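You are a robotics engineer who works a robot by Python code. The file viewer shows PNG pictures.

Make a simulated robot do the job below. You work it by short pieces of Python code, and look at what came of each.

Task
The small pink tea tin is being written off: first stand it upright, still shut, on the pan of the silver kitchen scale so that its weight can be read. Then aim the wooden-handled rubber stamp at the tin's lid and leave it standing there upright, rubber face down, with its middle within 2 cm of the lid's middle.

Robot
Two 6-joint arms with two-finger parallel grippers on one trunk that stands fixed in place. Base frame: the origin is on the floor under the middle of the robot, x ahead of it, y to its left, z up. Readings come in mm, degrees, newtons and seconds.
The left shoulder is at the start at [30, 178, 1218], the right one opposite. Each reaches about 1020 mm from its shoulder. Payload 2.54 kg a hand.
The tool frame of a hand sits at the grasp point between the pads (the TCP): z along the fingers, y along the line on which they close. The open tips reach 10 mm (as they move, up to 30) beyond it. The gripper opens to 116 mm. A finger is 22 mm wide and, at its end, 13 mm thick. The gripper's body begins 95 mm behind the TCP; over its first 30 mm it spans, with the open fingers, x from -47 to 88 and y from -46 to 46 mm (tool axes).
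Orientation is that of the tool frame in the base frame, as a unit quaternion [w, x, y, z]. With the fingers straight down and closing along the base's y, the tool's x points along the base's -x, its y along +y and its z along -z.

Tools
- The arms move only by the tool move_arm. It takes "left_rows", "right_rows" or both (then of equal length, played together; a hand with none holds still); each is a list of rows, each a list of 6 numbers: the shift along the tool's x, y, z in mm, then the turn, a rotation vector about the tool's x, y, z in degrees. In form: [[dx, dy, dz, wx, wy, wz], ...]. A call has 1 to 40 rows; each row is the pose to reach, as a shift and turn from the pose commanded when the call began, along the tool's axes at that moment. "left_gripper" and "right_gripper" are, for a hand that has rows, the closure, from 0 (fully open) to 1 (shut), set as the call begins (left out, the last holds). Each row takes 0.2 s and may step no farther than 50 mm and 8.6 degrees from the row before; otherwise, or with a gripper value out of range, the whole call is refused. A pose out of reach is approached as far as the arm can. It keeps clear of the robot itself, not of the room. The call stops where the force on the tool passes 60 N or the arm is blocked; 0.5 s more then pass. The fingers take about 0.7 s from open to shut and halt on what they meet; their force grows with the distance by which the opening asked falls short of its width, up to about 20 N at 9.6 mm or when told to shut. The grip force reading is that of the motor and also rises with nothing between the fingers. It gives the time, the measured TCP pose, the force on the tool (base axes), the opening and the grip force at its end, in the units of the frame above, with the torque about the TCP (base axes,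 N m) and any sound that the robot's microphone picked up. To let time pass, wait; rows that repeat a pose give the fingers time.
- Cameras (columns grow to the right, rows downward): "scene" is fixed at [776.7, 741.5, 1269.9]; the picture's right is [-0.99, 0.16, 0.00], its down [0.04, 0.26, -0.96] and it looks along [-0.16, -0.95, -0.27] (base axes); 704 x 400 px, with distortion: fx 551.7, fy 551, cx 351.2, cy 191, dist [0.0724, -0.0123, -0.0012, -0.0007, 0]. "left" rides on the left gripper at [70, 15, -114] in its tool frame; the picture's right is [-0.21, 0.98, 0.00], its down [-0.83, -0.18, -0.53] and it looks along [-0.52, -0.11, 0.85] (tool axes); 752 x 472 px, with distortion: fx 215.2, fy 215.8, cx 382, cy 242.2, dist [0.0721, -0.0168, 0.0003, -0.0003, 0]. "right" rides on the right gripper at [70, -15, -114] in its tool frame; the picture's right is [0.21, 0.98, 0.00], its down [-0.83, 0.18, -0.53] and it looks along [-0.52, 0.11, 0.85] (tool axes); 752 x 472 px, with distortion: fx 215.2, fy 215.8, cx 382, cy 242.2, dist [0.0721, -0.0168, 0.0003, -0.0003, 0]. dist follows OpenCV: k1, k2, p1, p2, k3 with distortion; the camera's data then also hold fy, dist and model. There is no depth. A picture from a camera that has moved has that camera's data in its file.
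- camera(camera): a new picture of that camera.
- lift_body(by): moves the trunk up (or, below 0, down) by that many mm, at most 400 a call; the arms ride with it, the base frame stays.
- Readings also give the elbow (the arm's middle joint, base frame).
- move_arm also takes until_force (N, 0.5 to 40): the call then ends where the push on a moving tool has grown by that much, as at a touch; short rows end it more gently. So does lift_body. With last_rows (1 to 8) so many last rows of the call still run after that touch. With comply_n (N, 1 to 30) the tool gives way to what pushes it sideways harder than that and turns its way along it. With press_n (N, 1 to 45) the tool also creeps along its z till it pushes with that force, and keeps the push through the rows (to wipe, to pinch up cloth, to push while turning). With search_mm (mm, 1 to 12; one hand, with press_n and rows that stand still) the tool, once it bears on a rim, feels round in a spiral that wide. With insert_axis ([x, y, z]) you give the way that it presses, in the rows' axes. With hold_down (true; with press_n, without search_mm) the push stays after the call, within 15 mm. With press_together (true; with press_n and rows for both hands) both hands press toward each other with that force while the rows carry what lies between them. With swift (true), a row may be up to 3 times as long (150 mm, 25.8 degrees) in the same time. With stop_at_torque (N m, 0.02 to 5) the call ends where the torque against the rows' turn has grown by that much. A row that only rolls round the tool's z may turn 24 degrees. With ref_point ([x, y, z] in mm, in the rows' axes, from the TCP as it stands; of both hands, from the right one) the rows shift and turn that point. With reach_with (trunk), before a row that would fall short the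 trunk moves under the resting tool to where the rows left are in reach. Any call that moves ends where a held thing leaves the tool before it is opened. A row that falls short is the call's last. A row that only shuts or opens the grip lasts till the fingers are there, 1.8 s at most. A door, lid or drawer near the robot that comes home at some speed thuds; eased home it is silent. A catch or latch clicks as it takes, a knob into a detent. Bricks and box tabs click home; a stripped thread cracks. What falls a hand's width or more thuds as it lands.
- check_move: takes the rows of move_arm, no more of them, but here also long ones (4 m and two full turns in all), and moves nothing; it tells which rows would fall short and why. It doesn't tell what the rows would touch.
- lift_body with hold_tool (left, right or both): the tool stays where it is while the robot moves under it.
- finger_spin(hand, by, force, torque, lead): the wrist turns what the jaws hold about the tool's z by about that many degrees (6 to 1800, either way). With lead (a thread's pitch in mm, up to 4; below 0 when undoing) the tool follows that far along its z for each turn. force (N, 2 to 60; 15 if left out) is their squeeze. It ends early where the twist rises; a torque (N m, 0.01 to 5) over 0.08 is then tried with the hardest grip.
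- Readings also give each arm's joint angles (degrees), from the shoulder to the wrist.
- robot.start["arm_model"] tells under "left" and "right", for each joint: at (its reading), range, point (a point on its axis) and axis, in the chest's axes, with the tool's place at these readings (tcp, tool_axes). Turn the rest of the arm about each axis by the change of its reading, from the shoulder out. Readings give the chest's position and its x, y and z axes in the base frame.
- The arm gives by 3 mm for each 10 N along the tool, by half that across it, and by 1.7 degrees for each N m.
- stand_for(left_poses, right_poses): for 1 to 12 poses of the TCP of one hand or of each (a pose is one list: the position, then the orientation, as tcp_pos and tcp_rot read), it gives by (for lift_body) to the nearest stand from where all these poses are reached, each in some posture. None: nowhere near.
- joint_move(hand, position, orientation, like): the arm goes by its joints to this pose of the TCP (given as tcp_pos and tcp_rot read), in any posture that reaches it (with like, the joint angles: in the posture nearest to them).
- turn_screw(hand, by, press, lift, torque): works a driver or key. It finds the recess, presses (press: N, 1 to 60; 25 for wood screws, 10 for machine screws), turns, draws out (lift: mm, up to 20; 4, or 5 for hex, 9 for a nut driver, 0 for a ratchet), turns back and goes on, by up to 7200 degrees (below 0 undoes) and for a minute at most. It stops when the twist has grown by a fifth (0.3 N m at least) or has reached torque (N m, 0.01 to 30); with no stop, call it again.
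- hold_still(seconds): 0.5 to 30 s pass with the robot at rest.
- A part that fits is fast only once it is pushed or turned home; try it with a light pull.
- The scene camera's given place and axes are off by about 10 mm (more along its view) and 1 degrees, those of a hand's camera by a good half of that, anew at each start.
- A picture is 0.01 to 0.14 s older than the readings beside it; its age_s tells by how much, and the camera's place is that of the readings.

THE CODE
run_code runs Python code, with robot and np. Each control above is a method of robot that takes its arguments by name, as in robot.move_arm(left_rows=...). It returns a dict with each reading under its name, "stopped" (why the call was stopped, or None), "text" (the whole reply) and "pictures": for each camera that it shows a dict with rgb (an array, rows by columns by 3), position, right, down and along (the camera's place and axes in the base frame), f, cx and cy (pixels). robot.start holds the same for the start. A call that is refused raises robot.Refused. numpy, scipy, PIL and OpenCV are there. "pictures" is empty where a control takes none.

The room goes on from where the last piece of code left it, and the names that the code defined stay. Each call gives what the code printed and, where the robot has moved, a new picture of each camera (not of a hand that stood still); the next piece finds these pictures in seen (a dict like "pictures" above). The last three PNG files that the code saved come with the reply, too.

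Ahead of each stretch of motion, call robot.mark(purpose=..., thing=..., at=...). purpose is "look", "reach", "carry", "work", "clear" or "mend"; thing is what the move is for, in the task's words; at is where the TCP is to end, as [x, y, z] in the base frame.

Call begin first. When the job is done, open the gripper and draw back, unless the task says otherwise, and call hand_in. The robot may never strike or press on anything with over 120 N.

Request:
begin()

```text
The code runs in /workdir/runs/start0.
time_s: 0.0
left_tcp_pos: [454.3, 204.8, 1237.6]
left_tcp_rot: [-0.001, 0.0, 1.0, 0.0]
left_wrist_force: [-0.9, 0.4, -0.3]
left_wrist_torque: [0.0, 0.01, 0.04]
left_width: 115.8
left_gripper_force: 0.0
left_joint angles: [3.5, 1.2, 0.0, 105.5, 0.0, 89.9, -3.5]
left_elbow: [38.6, 177.3, 1570.3]
right_tcp_pos: [478.8, -295.6, 1181.3]
right_tcp_rot: [0.0, 0.001, 1.0, -0.001]
right_wrist_force: [-0.2, 0.7, 0.7]
right_wrist_torque: [0.04, 0.0, -0.03]
right_width: 116.1
right_gripper_force: 0.0
right_joint angles: [14.7, 10.5, 0.0, 114.9, 0.0, 89.9, -14.7]
right_elbow: [92.0, -195.2, 1564.5]
trunk travel left (down, up): [-266.0, 274.0]
chest position: [2.6, -0.3, 1218.1]
chest axes: [[1.0, -0.0002, -0.0023], [0.0002, 1.0, 0.0002], [0.0023, -0.0002, 1.0]]
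at 0 s; pictures: scene, right, left
```

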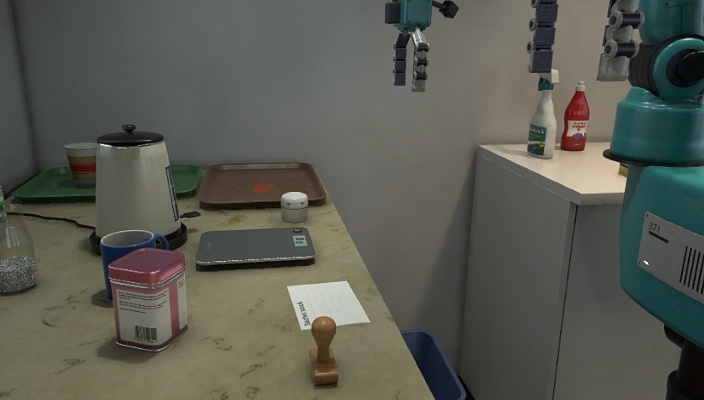

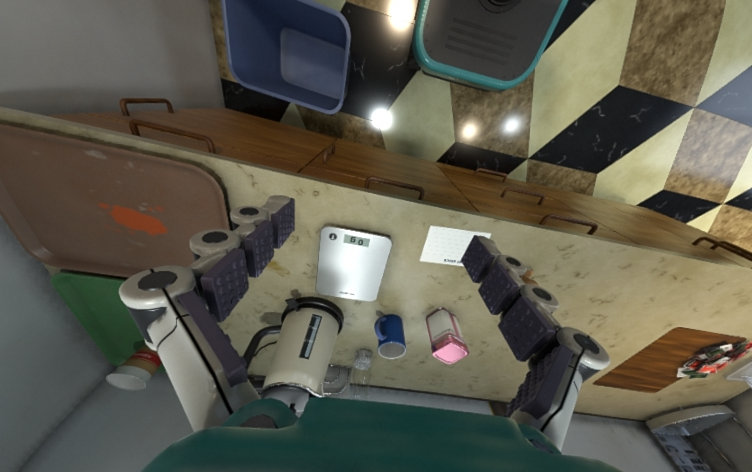

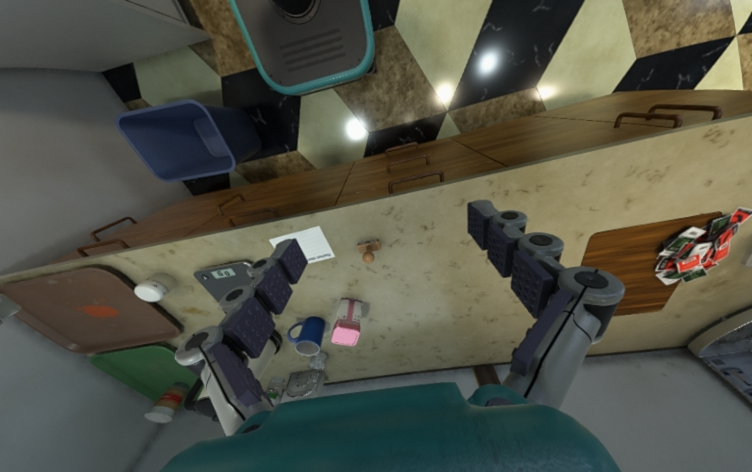

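```python
import numpy as np, cv2, os
from PIL import Image
S=robot.start
print(S.keys())
for k,p in S['pictures'].items():
    print(k,{a:(b if a!='rgb' else b.shape) for a,b in p.items()})
    Image.fromarray(p['rgb']).save(f's_{k}.png')
print(S['arm_model'])
def crop(p,box,name,s=5):
    im=Image.fromarray(p['rgb']).crop(box); im=im.resize((im.width*s,im.height*s),Image.BICUBIC); im.save(name)
P=S['pictures']
crop(P['scene'],(80,200,400,400),'c1.png',4)
crop(P['right'],(290,200,550,380),'c2.png',5)
crop(P['left'],(180,200,420,370),'c3.png',5)
```

```text
dict_keys(['stopped', 'text', 'time_s', 'left_tcp_pos', 'left_tcp_rot', 'left_wrist_force', 'left_wrist_torque', 'left_width', 'left_gripper_force', 'left_joint angles', 'left_elbow', 'right_tcp_pos', 'right_tcp_rot', 'right_wrist_force', 'right_wrist_torque', 'right_width', 'right_gripper_force', 'right_joint angles', 'right_elbow', 'trunk travel left (down, up)', 'chest position', 'chest axes', 'pictures', 'arm_model'])
scene {'position': array([ 776.7,  741.5, 1269.9]), 'right': array([-0.9864,  0.1642,  0.    ]), 'down': array([ 0.0439,  0.2635, -0.9637]), 'along': array([-0.1582, -0.9506, -0.2672]), 'f': 551.7, 'cx': 351.2, 'cy': 191.0, 'fy': 551.0, 'dist': array([ 0.0724, -0.0123, -0.0012, -0.0007,  0.    ]), 'model': 'radial', 'age_s': 0.087, 'rgb': (400, 704, 3)}
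right {'position': array([ 410.3, -308.9, 1295.3]), 'right': array([-2.155e-01,  9.765e-01, -4.000e-04]), 'down': array([0.8256, 0.1825, 0.5339]), 'along': array([ 0.5215,  0.1148, -0.8455]), 'f': 215.2, 'cx': 382.0, 'cy': 242.2, 'fy': 215.8, 'dist': array([ 0.0721, -0.0168,  0.0003, -0.0003,  0.    ]), 'model': 'radial', 'age_s': 0.018, 'rgb': (472, 752, 3)}
left {'position': array([ 385.1,  218.5, 1352.5]), 'right': array([0.2153, 0.9765, 0.001 ]), 'down': array([ 0.8264, -0.1827,  0.5327]), 'along': array([ 0.5203, -0.1139, -0.8464]), 'f': 215.2, 'cx': 382.0, 'cy': 242.2, 'fy': 215.8, 'dist': array([ 0.0721, -0.0168,  0.0003, -0.0003,  0.    ]), 'model': 'radial', 'age_s': 0.04, 'rgb': (472, 752, 3)}
{'left': {'at': [3.48, 1.21, 0.0, 105.53, 0.0, 89.92, -3.48], 'range': [[-129.0, 129.0], [-52.0, 84.0], [0.0, 0.0], [28.0, 167.0], [-164.0, 164.0], [-115.0, 115.0], [-172.0, 172.0]], 'point': [[27.6, 178.4, -162.4], [27.2, 178.4, 1.3], [29.2, 178.6, 107.4], [33.9, 178.9, 354.9], [348.0, 198.0, 268.2], [447.8, 204.0, 268.4], [448.0, 204.0, 203.4]], 'axis': [[-0.0023, 0.0002, 1.0], [0.0, 0.0, 0.0], [0.0, 0.0, 0.0], [0.0, 0.0, 0.0], [-0.9982, -0.0606, -0.0022], [-0.0606, 0.9982, -0.0004], [-0.0036, 0.0001, 1.0]], 'slides': [False, False, False, False, False, False, False], 'tcp': [448.7, 204.0, 23.4], 'tool_axes': [[-1.0, 0.0001, -0.0036], [0.0002, 1.0, -0.0001], [0.0036, -0.0001, -1.0]]}, 'right': {'at': [14.69, 10.51, 0.0, 114.88, 0.01, 89.93, -14.68], 'range': [[-129.0, 129.0], [-52.0, 84.0], [0.0, 0.0], [28.0, 167.0], [-164.0, 164.0], [-115.0, 115.0], [-172.0, 172.0]], 'point': [[27.6, -177.9, -162.3], [27.2, -177.9, 1.4], [45.7, -182.7, 105.8], [88.8, -194.1, 349.2], [375.6, -269.2, 212.6], [472.3, -294.6, 212.8], [472.5, -294.6, 147.8]], 'axis': [[0.0023, -0.0002, -1.0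], [0.0, 0.0, 0.0], [0.0, 0.0, 0.0], [0.0, 0.0, 0.0], [0.9673, -0.2536, 0.0022], [0.2536, 0.9673, 0.0006], [0.0036, -0.0003, -1.0]], 'slides': [False, False, False, False, False, False, False], 'tcp': [473.2, -294.7, -32.2], 'tool_axes': [[-1.0, 0.0002, -0.0036], [0.0002, 1.0, -0.0003], [0.0036, -0.0003, -1.0]]}}
at 0 s; pictures: c1.png, c2.png, c3.png
```

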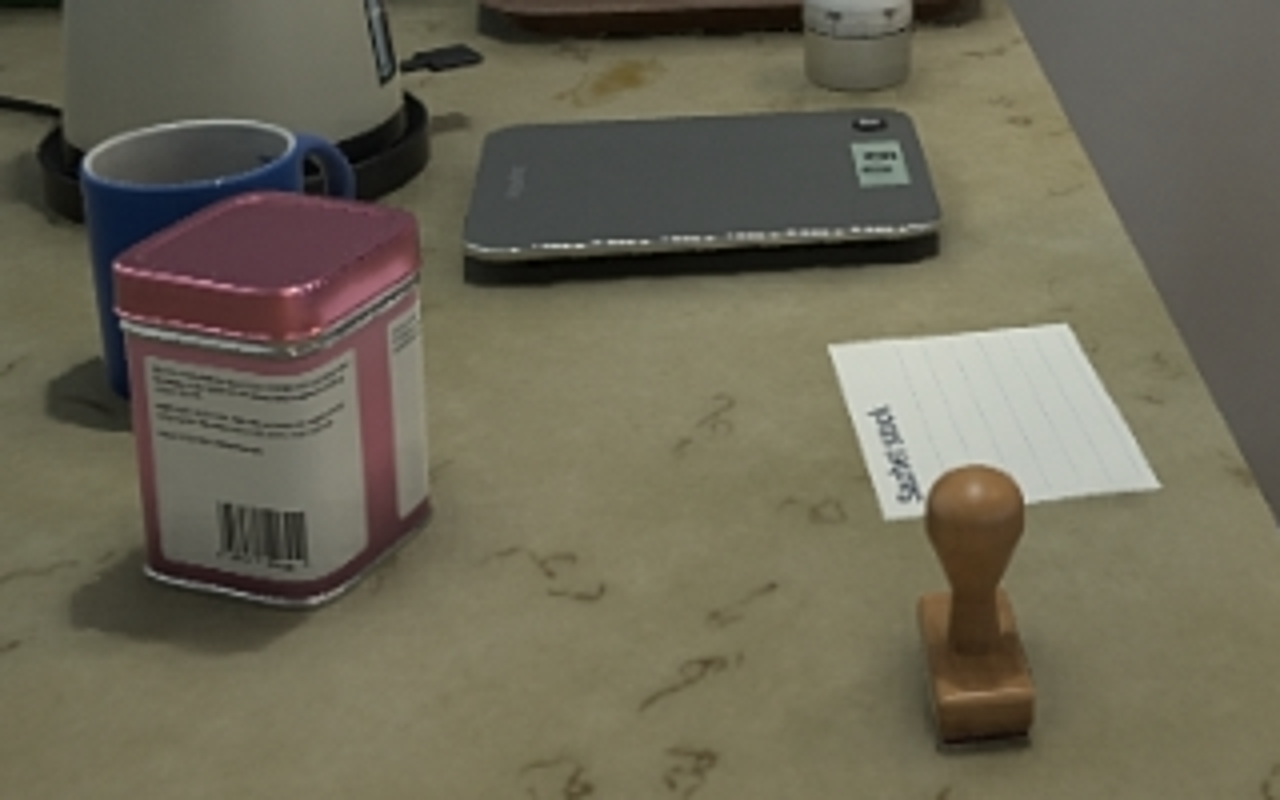

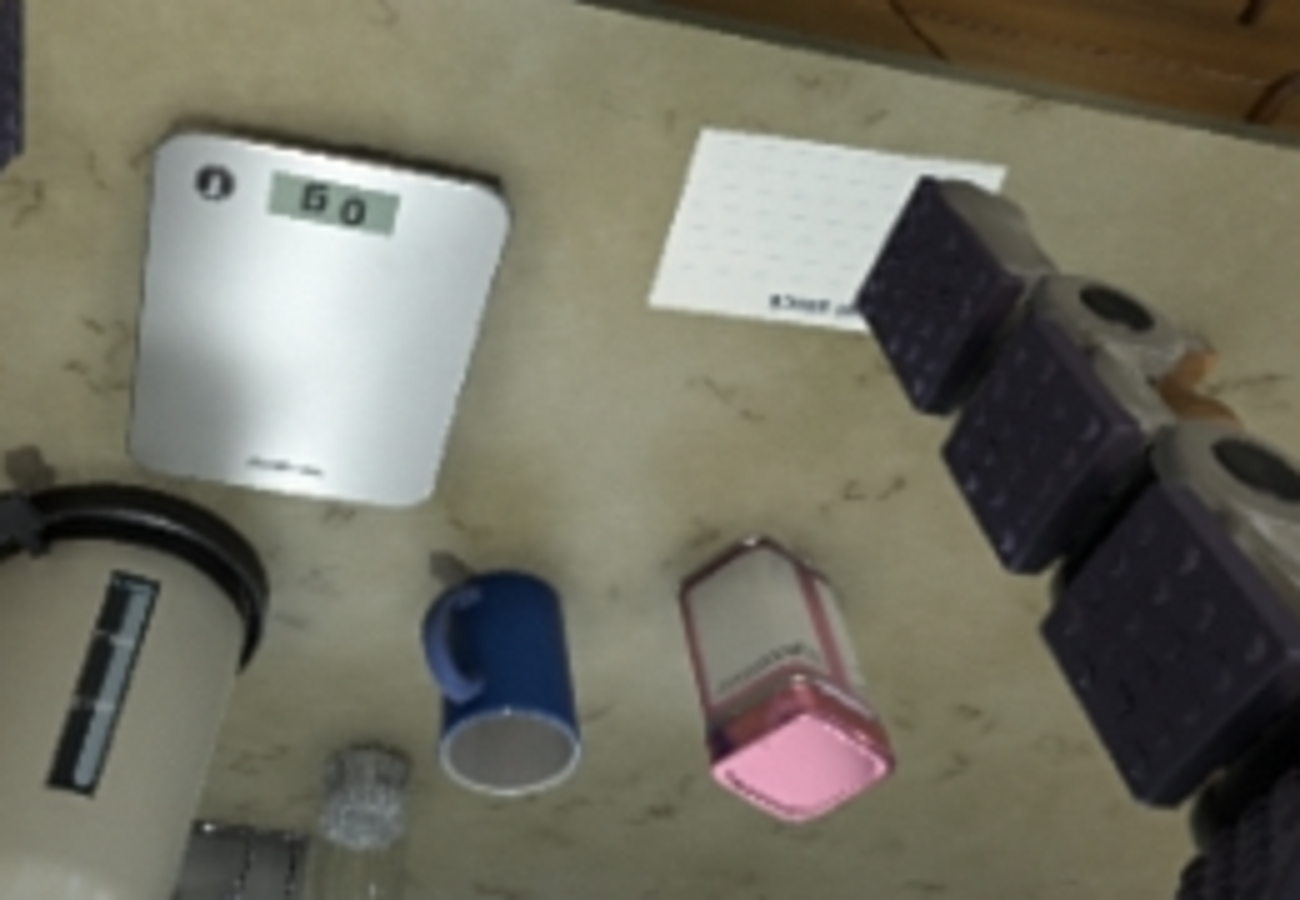

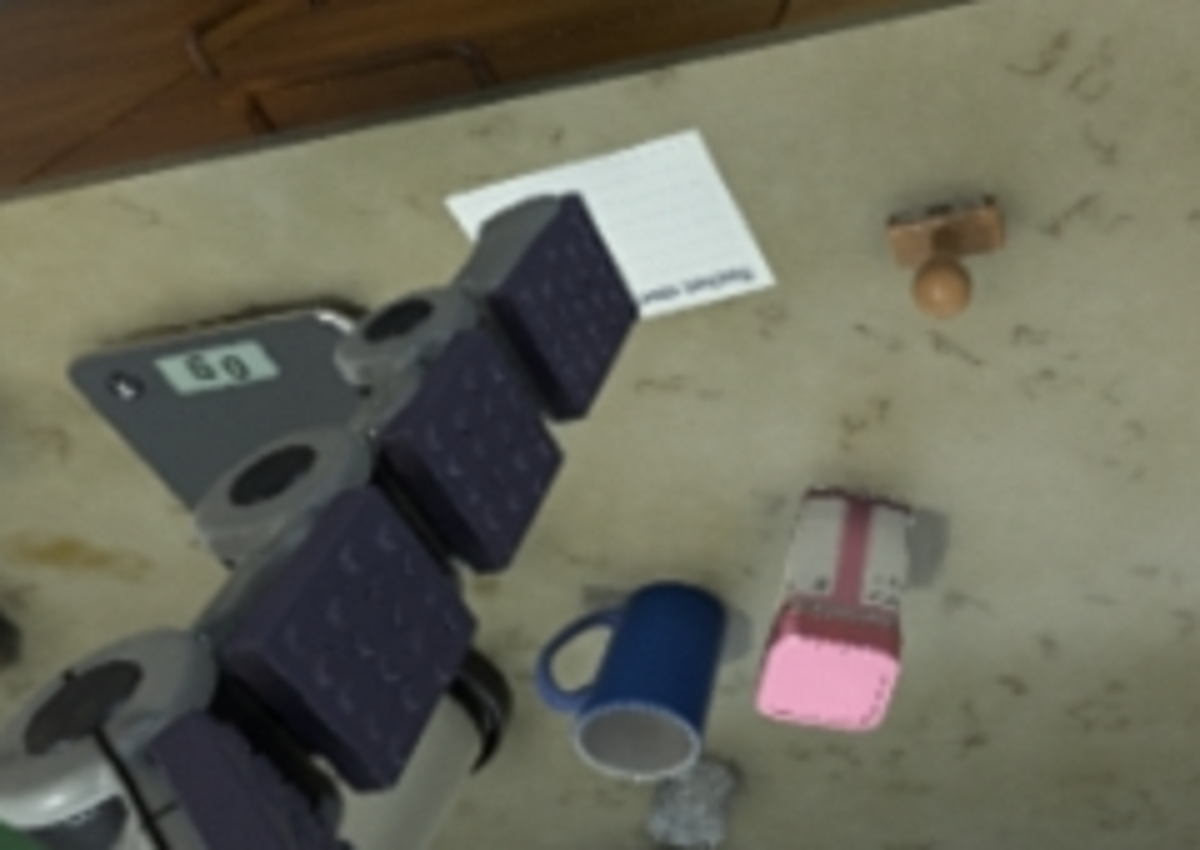

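```python
def ray(p,uv):
    K=np.array([[p['f'],0,p['cx']],[0,p['fy'],p['cy']],[0,0,1]])
    x=cv2.undistortPointsIter(np.array([[uv]],float),K,np.array(p['dist']),None,None,(3,100,1e-10))[0,0]
    d=x[0]*p['right']+x[1]*p['down']+p['along']; return np.array(p['position'],float),d/np.linalg.norm(d)
def proj(p,X):
    X=np.atleast_2d(np.array(X,float))-p['position']
    c=np.stack([X@p['right'],X@p['down'],X@p['along']],1)
    K=np.array([[p['f'],0,p['cx']],[0,p['fy'],p['cy']],[0,0,1]])
    return cv2.projectPoints(c,np.zeros(3),np.zeros(3),K,np.array(p['dist']))[0][:,0]
def tri(obs):
    A=np.zeros((3,3));b=np.zeros(3)
    for p,uv in obs:
        o,d=ray(p,uv);M=np.eye(3)-np.outer(d,d);A+=M;b+=M@o
    X=np.linalg.solve(A,b)
    return X.round(1),[ (proj(p,X)[0]-uv).round(1) for p,uv in obs]
def onz(p,uv,z):
    o,d=ray(p,uv);return o+d*(z-o[2])/d[2]
def U(o,s): return lambda u,v:np.array([o[0]+u/s-.5,o[1]+v/s-.5])
sc,r0,l0=P['scene'],P['right'],P['left']
us,ur,ul=U((80,200),4),U((290,200),5),U((180,200),5)
pts={'A':[(sc,us(829,346)),(r0,ur(649,305))],
'B':[(sc,us(1068,323)),(r0,ur(702,128)),(l0,ul(445,200))],
'C':[(sc,us(1161,487)),(r0,ur(1006,167)),(l0,ul(696,129))],
'D':[(sc,us(886,519)),(l0,ul(775,284))],
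'button':[(sc,us(869,124)),(r0,ur(214,183)),(l0,ul(124,387))],
'disp':[(sc,us(880,163)),(r0,ur(333,204)),(l0,ul(217,367))],
'lid':[(sc,us(268,240)),(r0,ur(801,764)),(l0,ul(827,684))],
'mug':[(sc,us(192,154)),(r0,ur(511,752)),(l0,ul(637,741))],
'knob':[(sc,us(975,512)),(l0,ul(942,287))],
}
for k,o in pts.items():
    print(k,tri(o))
    if len(o)==3: print('   hands only',tri(o[1:]))
```

```text
A (array([ 732.8, -143. ,  848.8]), [array([5.7, 3.3]), array([-1.9,  4. ])])
B (array([ 625.3, -150.5,  847.5]), [array([6.3, 3.4]), array([-1.8,  3.2]), array([-0.5,  1.6])])
   hands only (array([ 619.8, -147.8,  845.1]), [array([-0.2,  0.9]), array([-0.2, -0.8])])
C (array([613.4,  -3.9, 846.6]), [array([6.7, 3.1]), array([-1.9,  2.5]), array([-0.5,  1.6])])
   hands only (array([608.4,  -1.3, 844.9]), [array([-0.1,  0.5]), array([-0.1, -0.5])])
D (array([7.232e+02, 4.000e-01, 8.448e+02]), [array([3.9, 3.7]), array([-0.7,  2.7])])
button (array([ 696. , -370.6,  864.9]), [array([6.2, 4.4]), array([-2.3,  3.9]), array([0., 2.])])
   hands only (array([ 687.9, -366.8,  863. ]), [array([-0.2,  0.9]), array([-0.1, -0.7])])
disp (array([ 694.8, -314.3,  864.2]), [array([6.2, 4.3]), array([-2. ,  3.5]), array([-0. ,  2.1])])
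   hands only (array([ 687.4, -311.1,  862. ]), [array([-0.1,  0.7]), array([-0.1, -0.6])])
lid (array([928.7, -12.2, 959.7]), [array([7.9, 8.2]), array([-1. ,  3.7]), array([0.1, 2.3])])
   hands only (array([921.6, -10.9, 955.4]), [array([-0. ,  0.7]), array([ 0. , -0.6])])
mug (array([ 984.7, -158.1,  940.3]), [array([7.3, 7.8]), array([-1.4,  3.4]), array([0.2, 2.8])])
   hands only (array([ 975.5, -156.3,  936.3]), [array([-0. ,  0.2]), array([ 0. , -0.2])])
knob (array([702.3, 110. , 907.2]), [array([4.2, 3.8]), array([-0.7,  2.7])])
at 0 s; pictures: none, as the robot has not moved
```

```python
from scipy.optimize import least_squares
from scipy.spatial.transform import Rotation as Rot
def adj(p,x):
    R=Rot.from_rotvec(np.radians(x[3:6])).as_matrix()
    q=dict(p);q['position']=p['position']+x[:3]
    for k in('right','down','along'):q[k]=R@p[k]
    return q
names=list(pts)
X0=np.array([tri(pts[k])[0] for k in names])
cams=[sc,r0,l0]
def idx(p): return [i for i,c in enumerate(cams) if c is p][0]
def res(x):
    cs=[adj(c,x[6*i:6*i+6]) for i,c in enumerate(cams)]
    X=x[18:].reshape(-1,3);r=[]
    for k,Xk in zip(names,X):
        for p,uv in pts[k]: r+=list((proj(cs[idx(p)],Xk)[0]-uv)/0.4)
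    r+=list(x[0:3]/10)+list(x[3:6]/0.8)
    for i in(1,2): r+=list(x[6*i:6*i+3]/3)+list(x[6*i+3:6*i+6]/0.4)
    r+=list((X[:4,2]-X[:4,2].mean())/0.3)
    return np.array(r)
sol=least_squares(res,np.r_[np.zeros(18),X0.ravel()])
print(sol.x[:18].reshape(3,6).round(2),sol.cost)
for k,X in zip(names,sol.x[18:].reshape(-1,3)):print(k,X.round(1))
scA,rA,lA=[adj(c,sol.x[6*i:6*i+6]) for i,c in enumerate(cams)]
crop(sc,(95,235,205,360),'c1.png',8)
crop(sc,(290,305,360,395),'c2.png',10)
crop(l0,(320,230,400,355),'c3.png',9)
```

```text
[[  0.47  -7.44 -10.66   0.41   0.94  -0.61]
 [  1.58  -0.45   0.79   0.08  -0.19   0.06]
 [ -1.62   1.12   0.17   0.23  -0.26  -0.07]] 5.176074819069207
A [ 727.2 -138.9  843.5]
B [ 622.2 -146.6  843.5]
C [6.111e+02 6.000e-01 8.435e+02]
D [715.7   8.1 843.5]
button [ 691.2 -367.   860.9]
disp [ 690.5 -310.8  860.2]
lid [923.5 -10.2 957.5]
mug [ 977.8 -155.4  937.7]
knob [696.8 115.7 904.9]
at 0 s; pictures: c1.png, c2.png, c3.png
```

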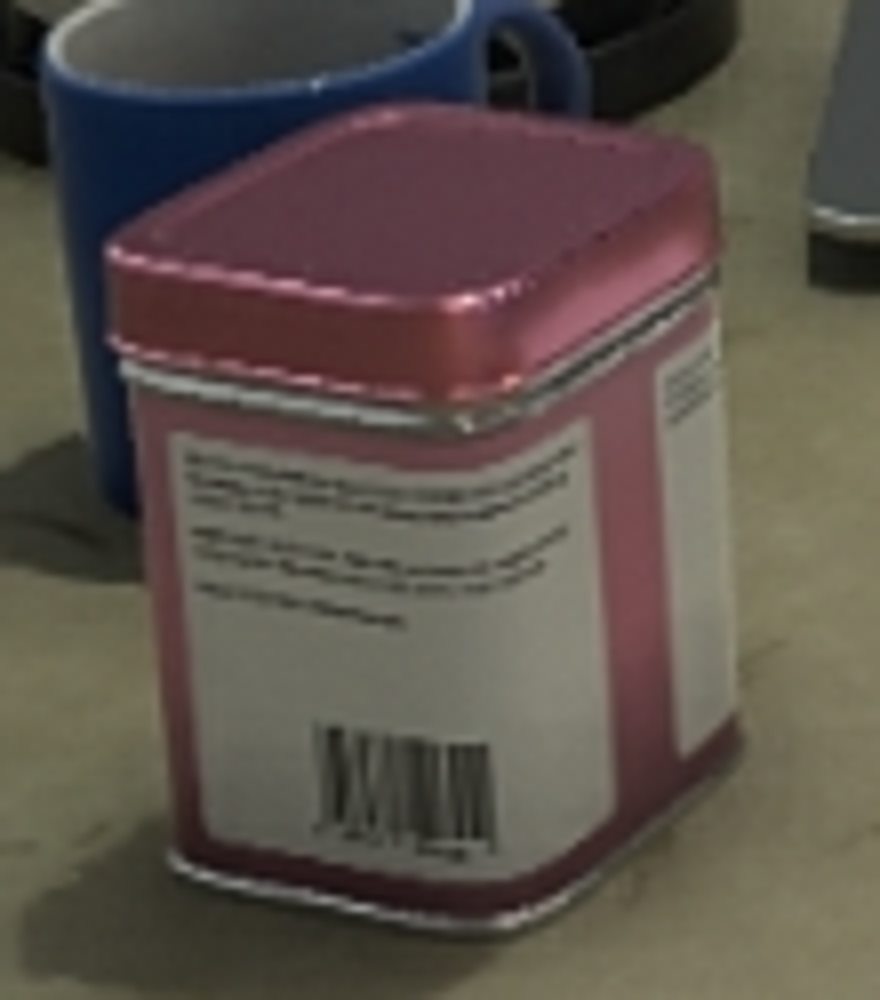

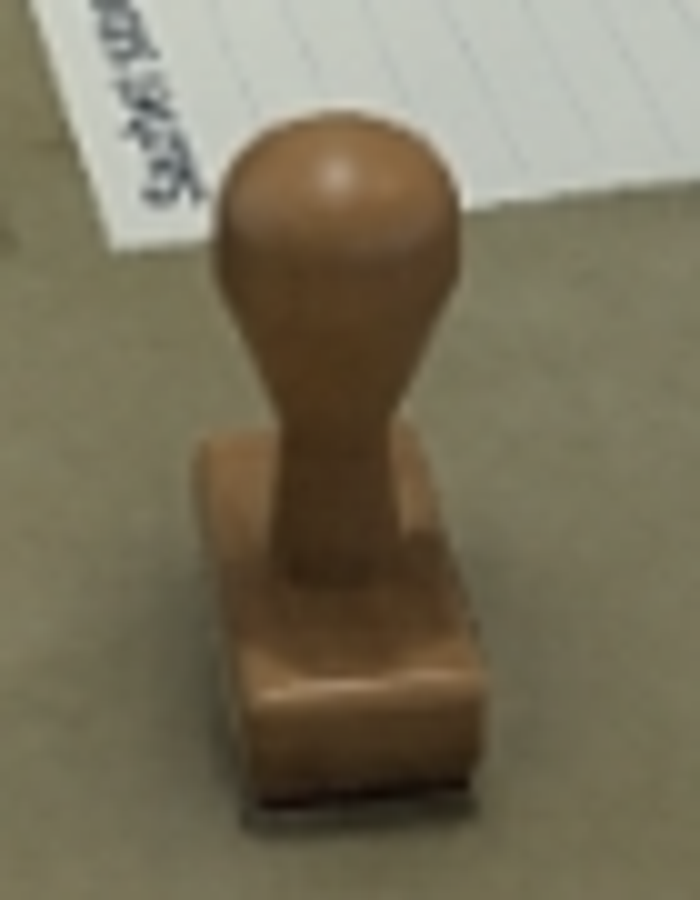

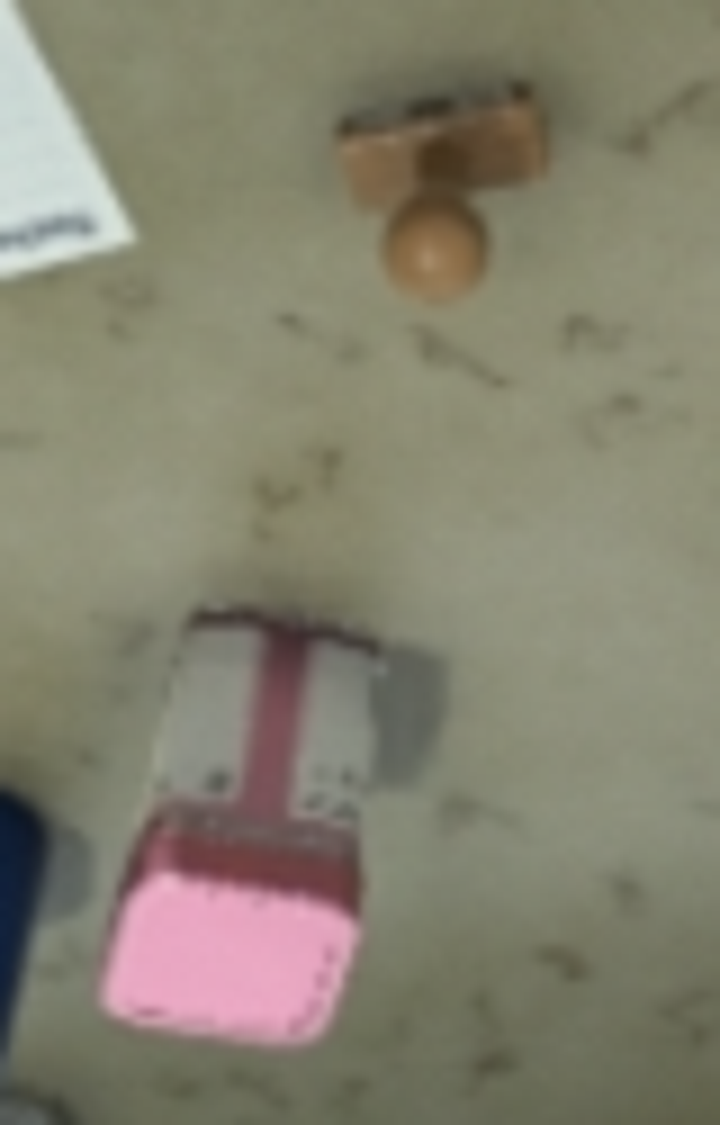

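```python
u1=U((95,235),8);u2=U((290,305),10);u3=U((320,230),9)
def rrect(cx,cy,yaw,a,b,r,z,n=8):
    out=[]
    for k,(sx,sy) in enumerate([(1,1),(-1,1),(-1,-1),(1,-1)]):
        for t in np.linspace(0,np.pi/2,n)+k*np.pi/2:
            out.append([sx*(a/2-r)+r*np.cos(t),sy*(b/2-r)+r*np.sin(t)])
    out=np.array(out);c,s=np.cos(np.radians(yaw)),np.sin(np.radians(yaw))
    return np.c_[cx+out@[c,-s],cy+out@[s,c],np.full(len(out),z)]
sil=[(scA,[u1(*q) for q in [(107,255),(180,205),(280,150),(400,103),(480,105),(600,121),(700,148),(722,220),(743,745),(700,800),(600,875),(500,930),(400,928),(250,903),(170,868),(110,335)]]),
(lA,[u3(*q) for q in [(101,1000),(130,1028),(220,1040),(300,1045),(335,1010),(360,925),(118,900),(200,608),(290,618),(375,645)]]),
(rA,[ur(*q) for q in [(712,765),(750,798),(797,821),(850,797),(893,765),(682,585),(720,558),(760,537)]])]
def rs(x):
    pts3=np.r_[rrect(*x[:6],x[6]-1.5),rrect(*x[:3],x[3]-3,x[4]-3,x[5]-1.5,x[6]),rrect(*x[:3],x[3]-1,x[4]-1,x[5],x[7])]
    r=[]
    for p,uvs in sil:
        h=cv2.convexHull((proj(p,pts3)*100).astype(np.float32))
        r+=[cv2.pointPolygonTest(h,(float(u*100),float(v*100)),True)/100 for u,v in uvs]
    return np.array(r)
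s=least_squares(rs,[923,-10,-22,75,75,12,957,844],diff_step=1e-3,x_scale=1)
print(s.x.round(1),np.abs(s.fun).max())
tin=s.x
print('scale r',[onz(rA,ur(*q),860.5).round() for q in [(156,128),(518,186),(428,512),(126,466)]])
print('scale s',[onz(scA,us(*q),860.5).round() for q in [(903,107),(945,228),(462,252),(489,127)]])
print('disp',[onz(rA,ur(*q),860.5).round() for q in [(273,171),(401,193),(393,237),(267,214)]])
for z in (862,866):
  print('stamp top s',z,[onz(scA,u2(*q),z).round() for q in [(195,440),(410,420),(486,672),(245,695)]])
  print('stamp top l',[onz(lA,u3(*q),z).round() for q in [(355,215),(338,142),(540,103),(552,178)]])
print('stamp bottom',[onz(scA,u2(*q),843.5).round() for q in [(258,810),(470,790)]])
o=scA['position'];print('knob dia',24.5/551.7*(np.array([696.8,115.7,904.9])-o)@scA['along'])
print('kettle', onz(rA,ur(150,490),860),onz(scA,us(428,120),860), tri([(scA,np.array([129,127.])),(rA,np.array([294,407.]))]))
```

```text
[923.   -8.8 -27.3  77.1  78.7  16.4 959.  845.1] 0.9941771812551617
scale r [array([ 668., -395.,  860.]), array([ 662., -227.,  860.]), array([ 886., -225.,  860.]), array([ 885., -396.,  860.])]
scale s [array([ 671., -393.,  860.]), array([ 668., -221.,  860.]), array([ 885., -224.,  860.]), array([ 886., -389.,  860.])]
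disp [array([ 679., -341.,  860.]), array([ 678., -280.,  860.]), array([ 703., -279.,  860.]), array([ 703., -341.,  860.])]
stamp top s 862 [array([712.,  92., 862.]), array([684.,  91., 862.]), array([682., 148., 862.]), array([712., 148., 862.])]
stamp top l [array([710.,  84., 862.]), array([683.,  87., 862.]), array([683., 149., 862.]), array([710., 147., 862.])]
stamp top s 866 [array([713.,  98., 866.]), array([685.,  98., 866.]), array([683., 154., 866.]), array([713., 154., 866.])]
stamp top l [array([707.,  85., 866.]), array([680.,  88., 866.]), array([680., 150., 866.]), array([707., 147., 866.])]
stamp bottom [array([710., 145., 844.]), array([684., 145., 844.])]
knob dia 30.887110941834006
kettle [ 901.93732711 -381.95421335  860.        ] [ 918.18481468 -405.68698097  860.        ] (array([1003.9, -374.2, 1078.9]), [array([0.6, 1.4]), array([-0.5,  1.6])])
at 0 s; pictures: none, as the robot has not moved
```

```python
from scipy.spatial.transform import Slerp
from scipy.interpolate import CubicSpline, PchipInterpolator
def Rq(q): return Rot.from_quat([q[1],q[2],q[3],q[0]])
def qR(R): q=R.as_quat(); return [float(q[3]),float(q[0]),float(q[1]),float(q[2])]
R0=Rot.from_matrix(np.diag([-1.,1,-1]))
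def ori(head,tilt): return Rot.from_euler('z',head,degrees=True)*Rot.from_euler('y',-tilt,degrees=True)*R0
cmd={'p':np.array(S['left_tcp_pos']),'R':Rq(S['left_tcp_rot'])}
def torows(poses):
    Ri=cmd['R'].inv()
    return [[float(v) for v in np.r_[Ri.apply(np.array(p,float)-cmd['p']),np.degrees((Ri*R).as_rotvec())]] for p,R in poses]
def ease(n):
    t=np.arange(1,n+1)/n; return 0.25*t+0.75*(0.5-0.5*np.cos(np.pi*t))
def bez(ctrl,R1,n,rot_span=(0,1)):
    from math import comb
    C=np.array([cmd['p']]+[np.array(c,float) for c in ctrl]);m=len(C)-1
    t=np.linspace(0,1,400)
    B=sum(comb(m,i)*(t**i*(1-t)**(m-i))[:,None]*C[i] for i in range(m+1))
    L=np.r_[0,np.cumsum(np.linalg.norm(np.diff(B,axis=0),axis=1))];L/=L[-1]
    sl=Slerp([0,1],Rot.concatenate([cmd['R'],R1]))
    return [(np.array([np.interp(s,L,B[:,k]) for k in range(3)]),sl(float(np.clip((s-rot_span[0])/(rot_span[1]-rot_span[0]),0,1)))) for s in ease(n)]
def steps(poses):
    ps=[(cmd['p'],cmd['R'])]+poses
    return max(np.linalg.norm(a[0]-b[0]) for a,b in zip(ps,ps[1:])),max(np.degrees((a[1].inv()*b[1]).magnitude()) for a,b in zip(ps,ps[1:]))
def go(poses,**kw):
    r=robot.move_arm(left_rows=torows(poses),**kw)
    if r['stopped']: cmd['p']=np.array(r['left_tcp_pos']);cmd['R']=Rq(r['left_tcp_rot'])
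    else: cmd['p'],cmd['R']=np.array(poses[-1][0],float),poses[-1][1]
    print('\n'.join(l for l in r['text'].split('\n') if not l.startswith('right_') and not l.startswith('chest axes')))
    return r
Rg=ori(-27.3,55);G=np.array([923,-9,902.]);pre=G-125*Rg.apply([0,0,1])
Rp=ori(-45,55);Pl=np.array([788,-309,919.])
print(pre,Rg.as_matrix().round(2))
c=robot.check_move(left_rows=torows([(pre,Rg),(G,Rg),(G+[-10,5,60],Rg),([810,-120,980],ori(-35,55)),(Pl+[0,0,50],Rp),(Pl,Rp),(Pl-130*Rp.apply([0,0,1]),Rp),([640,116,980],ori(0,45)),([697,116,905],ori(0,45)),([697,100,1060],ori(0,45)),([788,-309,1080],ori(-45,45)),([788,-309,1036],ori(-45,45)),([720,-240,1130],ori(-45,45))]))
print(c['text'])
path=bez([[620,150,1160],pre-90*Rg.apply([0,0,1]),pre],Rg,16)
print(steps(path));print(robot.check_move(left_rows=torows(path))['text'])
crop(sc,(370,0,704,130),'c1.png',4)
```

```text
[832.01092216  37.96296502 973.69705454] [[-0.51  0.46  0.73]
 [ 0.26  0.89 -0.38]
 [-0.82  0.   -0.57]]
left hand would fall short: row 2 (row 2: joint 2 at its end (1 is at the shoulder); short by 17.0 mm and 0.0 degrees; another posture of the arm reaches the last pose; with reach_with the robot looks for a place from which the rows are in reach)
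(np.float64(43.63214609159978), np.float64(5.418235205892295))
every row is in reach
at 0 s; pictures: scene, c1.png
```

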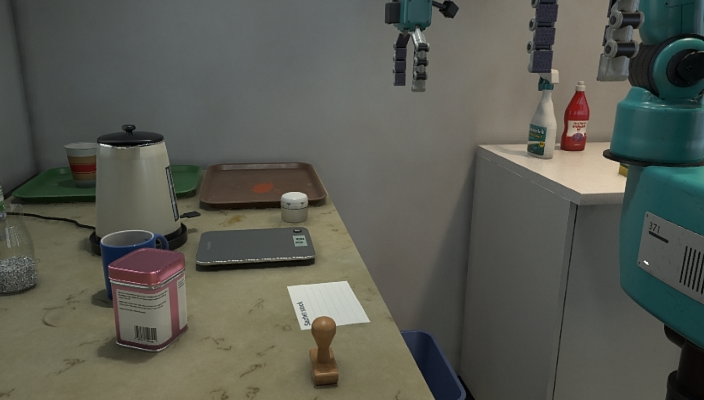

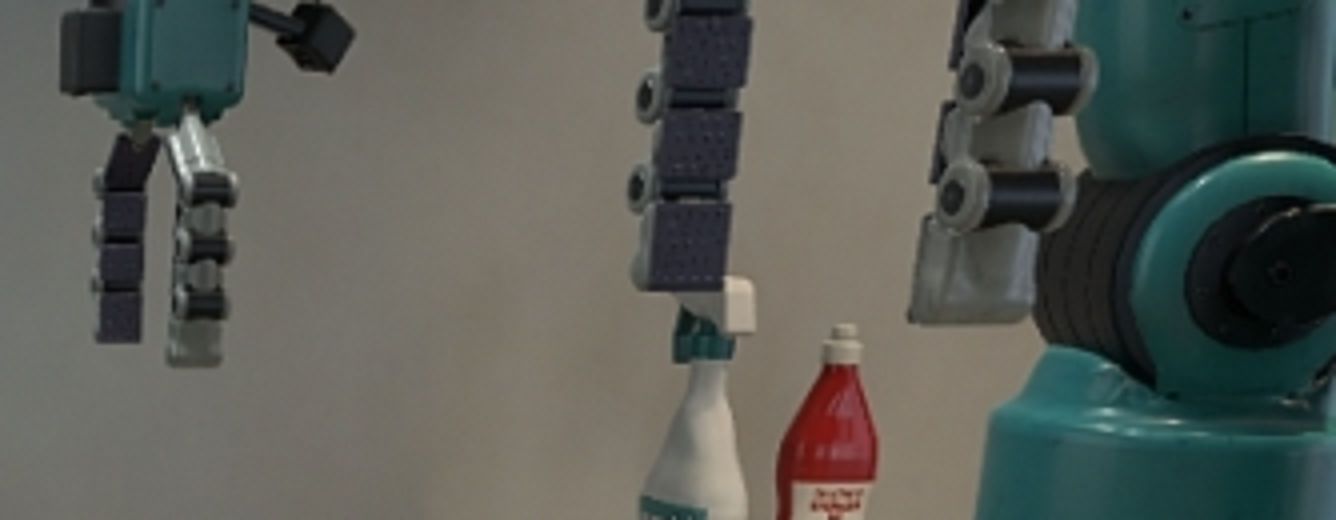

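```python
L=[(pre,Rg),(G+[5,0,-10],Rg),(G+[-10,5,60],Rg),(Pl+[0,0,50],Rp),(Pl+[0,0,-10],Rp),(Pl-130*Rp.apply([0,0,1]),Rp),([640,116,980],ori(0,45)),([697,116,900],ori(0,45)),([788,-309,1080],ori(-45,45)),([788,-309,1036],ori(-45,45)),([720,-240,1130],ori(-45,45))]
print(robot.stand_for(left_poses=[[float(v) for v in p]+qR(R) for p,R in L])['text'])
def armgeo(p,R,dz):
    w=np.array(p,float)-245*R.apply([0,0,1]);sh=np.array([30,178,1219+dz]);v=w-sh;d=np.linalg.norm(v)
    a,b=353.7,423.5
    el=np.degrees(np.arcsin(v[2]/d))+np.degrees(np.arccos((a*a+d*d-b*b)/(2*a*d)))
    h=v[:2]/np.linalg.norm(v[:2]);rr=np.array([479,-296])-sh[:2]
    return w.round(),round(d),'j2',round(90-el),'plane-right',round(abs(h[0]*rr[1]-h[1]*rr[0]))
for p,R in L: print(armgeo(p,R,-60))
```

```text
by: None
(array([ 654.,  130., 1114.]), 627, 'j2', 54, 'plane-right', 438)
(array([ 750.,   83., 1033.]), 737, 'j2', 80, 'plane-right', 411)
(array([ 735.,   88., 1103.]), 713, 'j2', 69, 'plane-right', 413)
(array([ 646., -167., 1110.]), 708, 'j2', 67, 'plane-right', 194)
(array([ 646., -167., 1050.]), 715, 'j2', 73, 'plane-right', 194)
(array([ 571.,  -92., 1134.]), 605, 'j2', 49, 'plane-right', 224)
(array([ 467.,  116., 1153.]), 441, 'j2', 27, 'plane-right', 406)
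(array([ 524.,  116., 1073.]), 505, 'j2', 44, 'plane-right', 414)
(array([ 666., -186., 1253.]), 739, 'j2', 63, 'plane-right', 188)
(array([ 666., -186., 1209.]), 734, 'j2', 65, 'plane-right', 188)
(array([ 598., -118., 1303.]), 656, 'j2', 41, 'plane-right', 213)
at 0 s; pictures: scene
```

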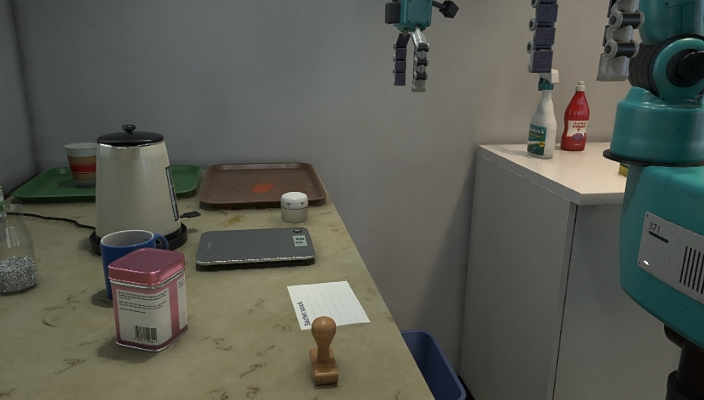

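```python
def sf(L): return robot.stand_for(left_poses=[[float(v) for v in p]+qR(R) for p,R in L])['text']
for p,R in L: print(np.round(p),sf([(p,R)]))
for t in (50,55,60,65): print(t,sf([(G,ori(-27.3,t))]),armgeo(G,ori(-27.3,t),0))
```

```text
[832.  38. 974.] by: -100.0
[928.  -9. 892.] by: -100.0
[913.  -4. 962.] by: -100.0
[ 788. -309.  969.] by: -100.0
[ 788. -309.  909.] by: -100.0
[ 713. -234.  994.] by: 0.0
[640 116 980] by: 0.0
[697 116 900] by: 0.0
[ 788 -309 1080] by: 0.0
[ 788 -309 1036] by: 0.0
[ 720 -240 1130] by: 0.0
50 by: -100.0 (array([ 756.,   77., 1059.]), 750, 'j2', 86, 'plane-right', 408)
55 by: -100.0 (array([ 745.,   83., 1043.]), 742, 'j2', 85, 'plane-right', 411)
60 by: -100.0 (array([ 734.,   88., 1024.]), 736, 'j2', 85, 'plane-right', 413)
65 by: -200.0 (array([ 726.,   93., 1006.]), 733, 'j2', 86, 'plane-right', 416)
at 0 s; pictures: scene
```

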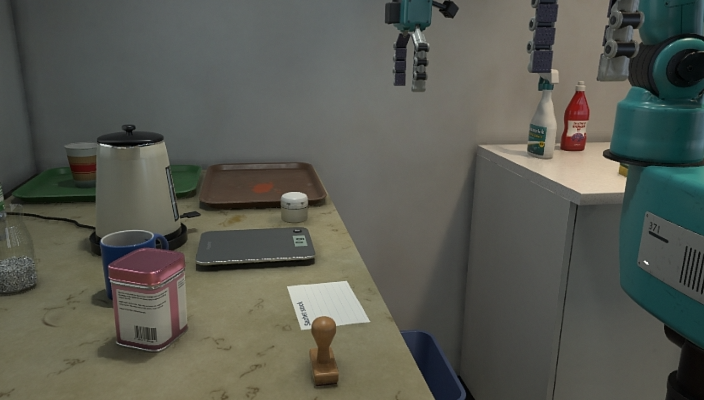

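```python
for p,R in L: print(np.round(p),sf([(G,Rg),(p,R)]))
for h in (-35,-45,-55):
  for t in (40,45,50,55,60): print(h,t,sf([(G,Rg),([788,-309,1070],ori(h,t)),([788,-309,1036],ori(h,t))]))
for t in (30,35,40,45,50,55,60): print(t,sf([(G,Rg),([697,116,905],ori(0,t))]),sf([(G,Rg),(np.array([697,116,905])-90*ori(0,t).apply([0,0,1]),ori(0,t))]))
```

```text
[832.  38. 974.] by: -100.0
[928.  -9. 892.] by: -100.0
[913.  -4. 962.] by: -100.0
[ 788. -309.  969.] by: -100.0
[ 788. -309.  909.] by: -100.0
[ 713. -234.  994.] by: -100.0
[640 116 980] by: -100.0
[697 116 900] by: -100.0
[ 788 -309 1080] by: None
[ 788 -309 1036] by: -100.0
[ 720 -240 1130] by: -100.0
-35 40 by: None
-35 45 by: -100.0
-35 50 by: -100.0
-35 55 by: -100.0
-35 60 by: -100.0
-45 40 by: None
-45 45 by: None
-45 50 by: -100.0
-45 55 by: -100.0
-45 60 by: -100.0
-55 40 by: None
-55 45 by: None
-55 50 by: -100.0
-55 55 by: -100.0
-55 60 by: -100.0
30 by: -100.0 by: -100.0
35 by: -100.0 by: -100.0
40 by: -100.0 by: -100.0
45 by: -100.0 by: -100.0
50 by: -100.0 by: -100.0
55 by: -100.0 by: -100.0
60 by: -100.0 by: -200.0
at 0 s; pictures: scene
```

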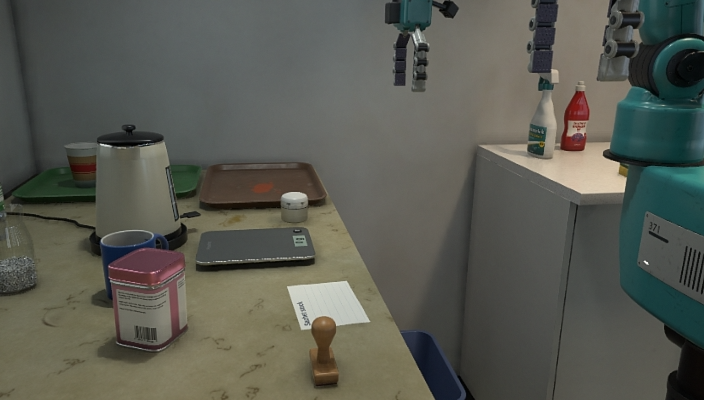

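```python
robot.mark(purpose="reach",thing="small pink tea tin",at=[float(v) for v in pre])
r=robot.lift_body(by=-100)
print(r['left_tcp_pos'],r['stopped'])
cmd['p']=np.array(r['left_tcp_pos']);cmd['R']=Rq(r['left_tcp_rot'])
path=bez([[600,160,1110],pre-90*Rg.apply([0,0,1]),pre],Rg,16)
print(steps(path))
c=robot.check_move(left_rows=torows(path+[(G,Rg),(G+[-10,5,60],Rg),([810,-120,980],ori(-35,55)),(Pl+[0,0,50],Rp),(Pl,Rp)]));print(c['text'])
if 'every row' in c['text']: r=go(path,left_gripper=0)
```

```text
[454.8, 203.6, 1137.3] None
(np.float64(39.61806273602291), np.float64(5.418235205892295))
every row is in reach
time_s: 6.2
left_tcp_pos: [829.5, 38.0, 976.8]
left_tcp_rot: [0.448, 0.211, 0.862, -0.109]
left_wrist_force: [0.2, 0.2, -0.3]
left_wrist_torque: [-0.05, -0.01, -0.03]
left_width: 115.8
left_gripper_force: 0.1
left_joint angles: [-4.4, 51.6, 0.0, 131.7, 29.1, 40.9, -36.6]
left_elbow: [307.4, 158.2, 1336.9]
left joints allow a turn about the tool's z of: [130.0, -210.0]
trunk travel left (down, up): [-166.0, 374.0]
chest position: [4.6, -1.4, 1116.0]
at 6 s; pictures: scene, right, left
```

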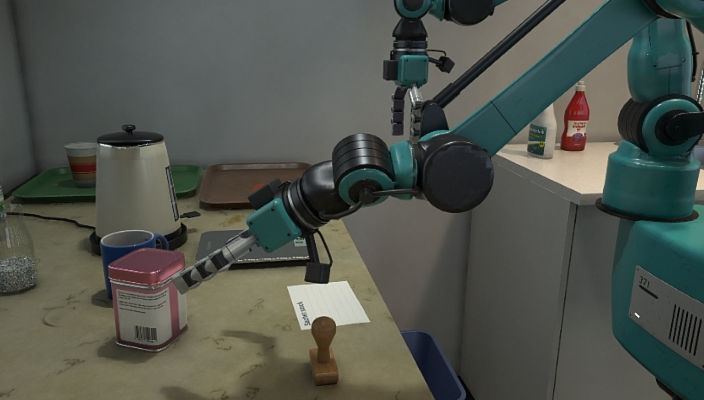

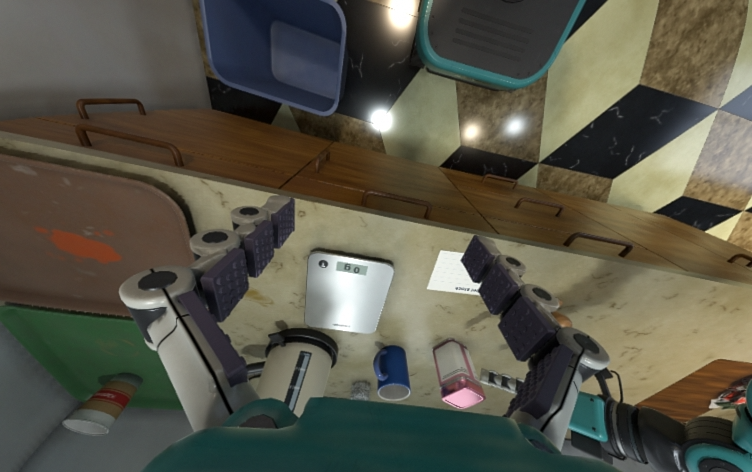

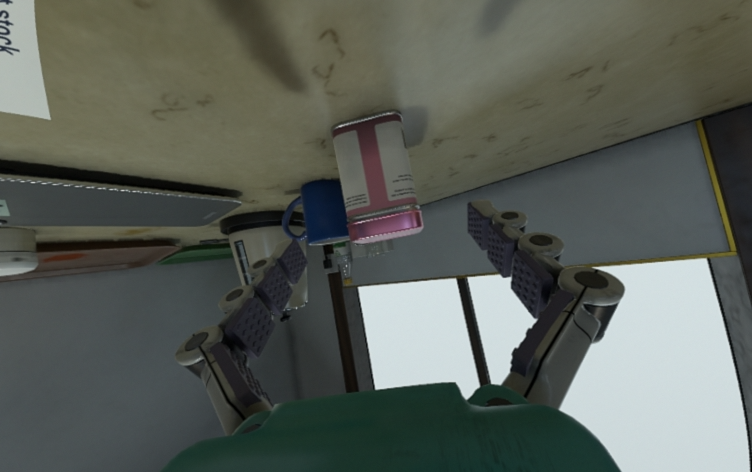

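```python
def handadj(p,p0,x):
    # carry the start correction along in the camera's own frame
    B0=np.array([p0['right'],p0['down'],p0['along']]);B=np.array([p['right'],p['down'],p['along']])
    T=B.T@B0
    return adj(p,np.r_[T@x[:3],T@x[3:]])
def fix(seen):
    o={}
    if 'scene' in seen:o['scene']=adj(seen['scene'],sol.x[:6])
    if 'right' in seen:o['right']=handadj(seen['right'],r0,sol.x[6:12])
    if 'left' in seen:o['left']=handadj(seen['left'],l0,sol.x[12:18])
    return o
def over(p,box,polys,name,s=6):
    im=Image.fromarray(p['rgb']).crop(box); im=np.array(im.resize((im.width*s,im.height*s),Image.BICUBIC))
    for X in polys:
        uv=((proj(p,X)-box[:2]+.5)*s).round().astype(np.int32)
        if len(uv)==1: cv2.drawMarker(im,tuple(int(v) for v in uv[0]),(0,255,0),cv2.MARKER_CROSS,14,1)
        else: cv2.polylines(im,[uv],True,(0,255,0),1)
    Image.fromarray(im).save(name)
raw1=dict(seen);V1=fix(seen)
polys=[rrect(*tin[:6],z) for z in (844,938,958)]
over(V1['left'],(290,90,470,260),polys,'c1.png')
over(V1['right'],(290,230,510,420),polys+[rrect(777,-309,0,218,170,12,860.5)],'c2.png',5)
print(V1['left']['position'],onz(V1['left'],(50.5,119.5),843.5))
```

```text
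[718.96957166 114.98499817 984.56990305] [ 729.73664605 -159.33526892  843.5       ]
at 6 s; pictures: c1.png, c2.png
```

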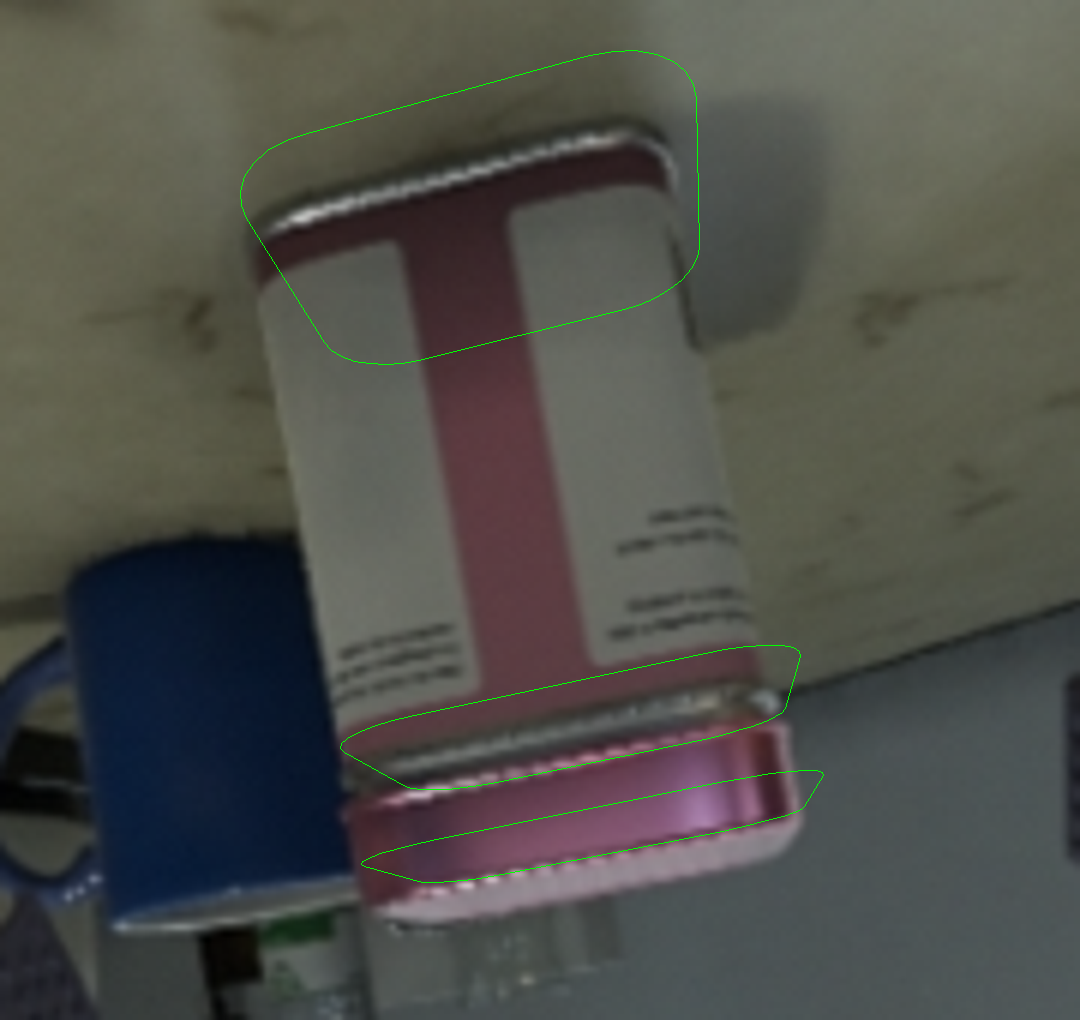

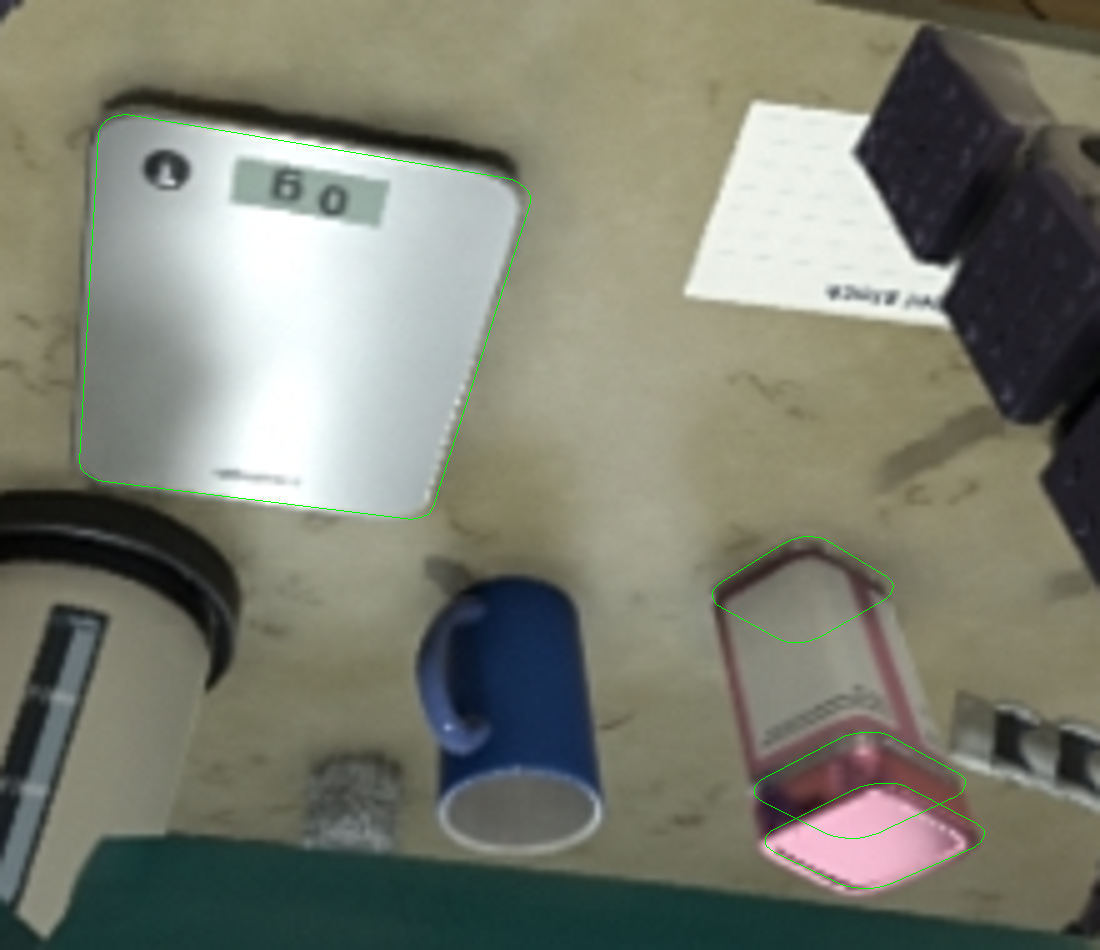

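```python
rd1=r
crop(raw1['scene'],(95,200,275,360),'c1.png',7)
crop(raw1['left'],(230,180,570,330),'c2.png',4)
crop(raw1['left'],(0,0,360,290),'c3.png',3)
print(r['right_tcp_pos'],r['right_tcp_rot'],r['chest axes'])
print({k:(v['position'],v['along']) for k,v in raw1.items()})
print(np.degrees((Rq(r['left_tcp_rot'])*Rg.inv()).as_rotvec()))
```

```text
[478.4, -295.6, 1080.6] [0.0, 0.001, 1.0, -0.001] [[1.0, 0.0, -0.0031], [0.0, 1.0, 0.0005], [0.0031, -0.0005, 1.0]]
{'scene': (array([ 776.7,  741.5, 1269.9]), array([-0.1582, -0.9506, -0.2672])), 'right': (array([ 409.4, -310.7, 1195.3]), array([ 0.5211,  0.115 , -0.8457])), 'left': (array([719.4, 113.5, 985.8]), array([ 0.8273, -0.5586, -0.0592]))}
[ 0.10040875  0.0518411  -0.17478969]
at 6 s; pictures: c1.png, c2.png, c3.png
```

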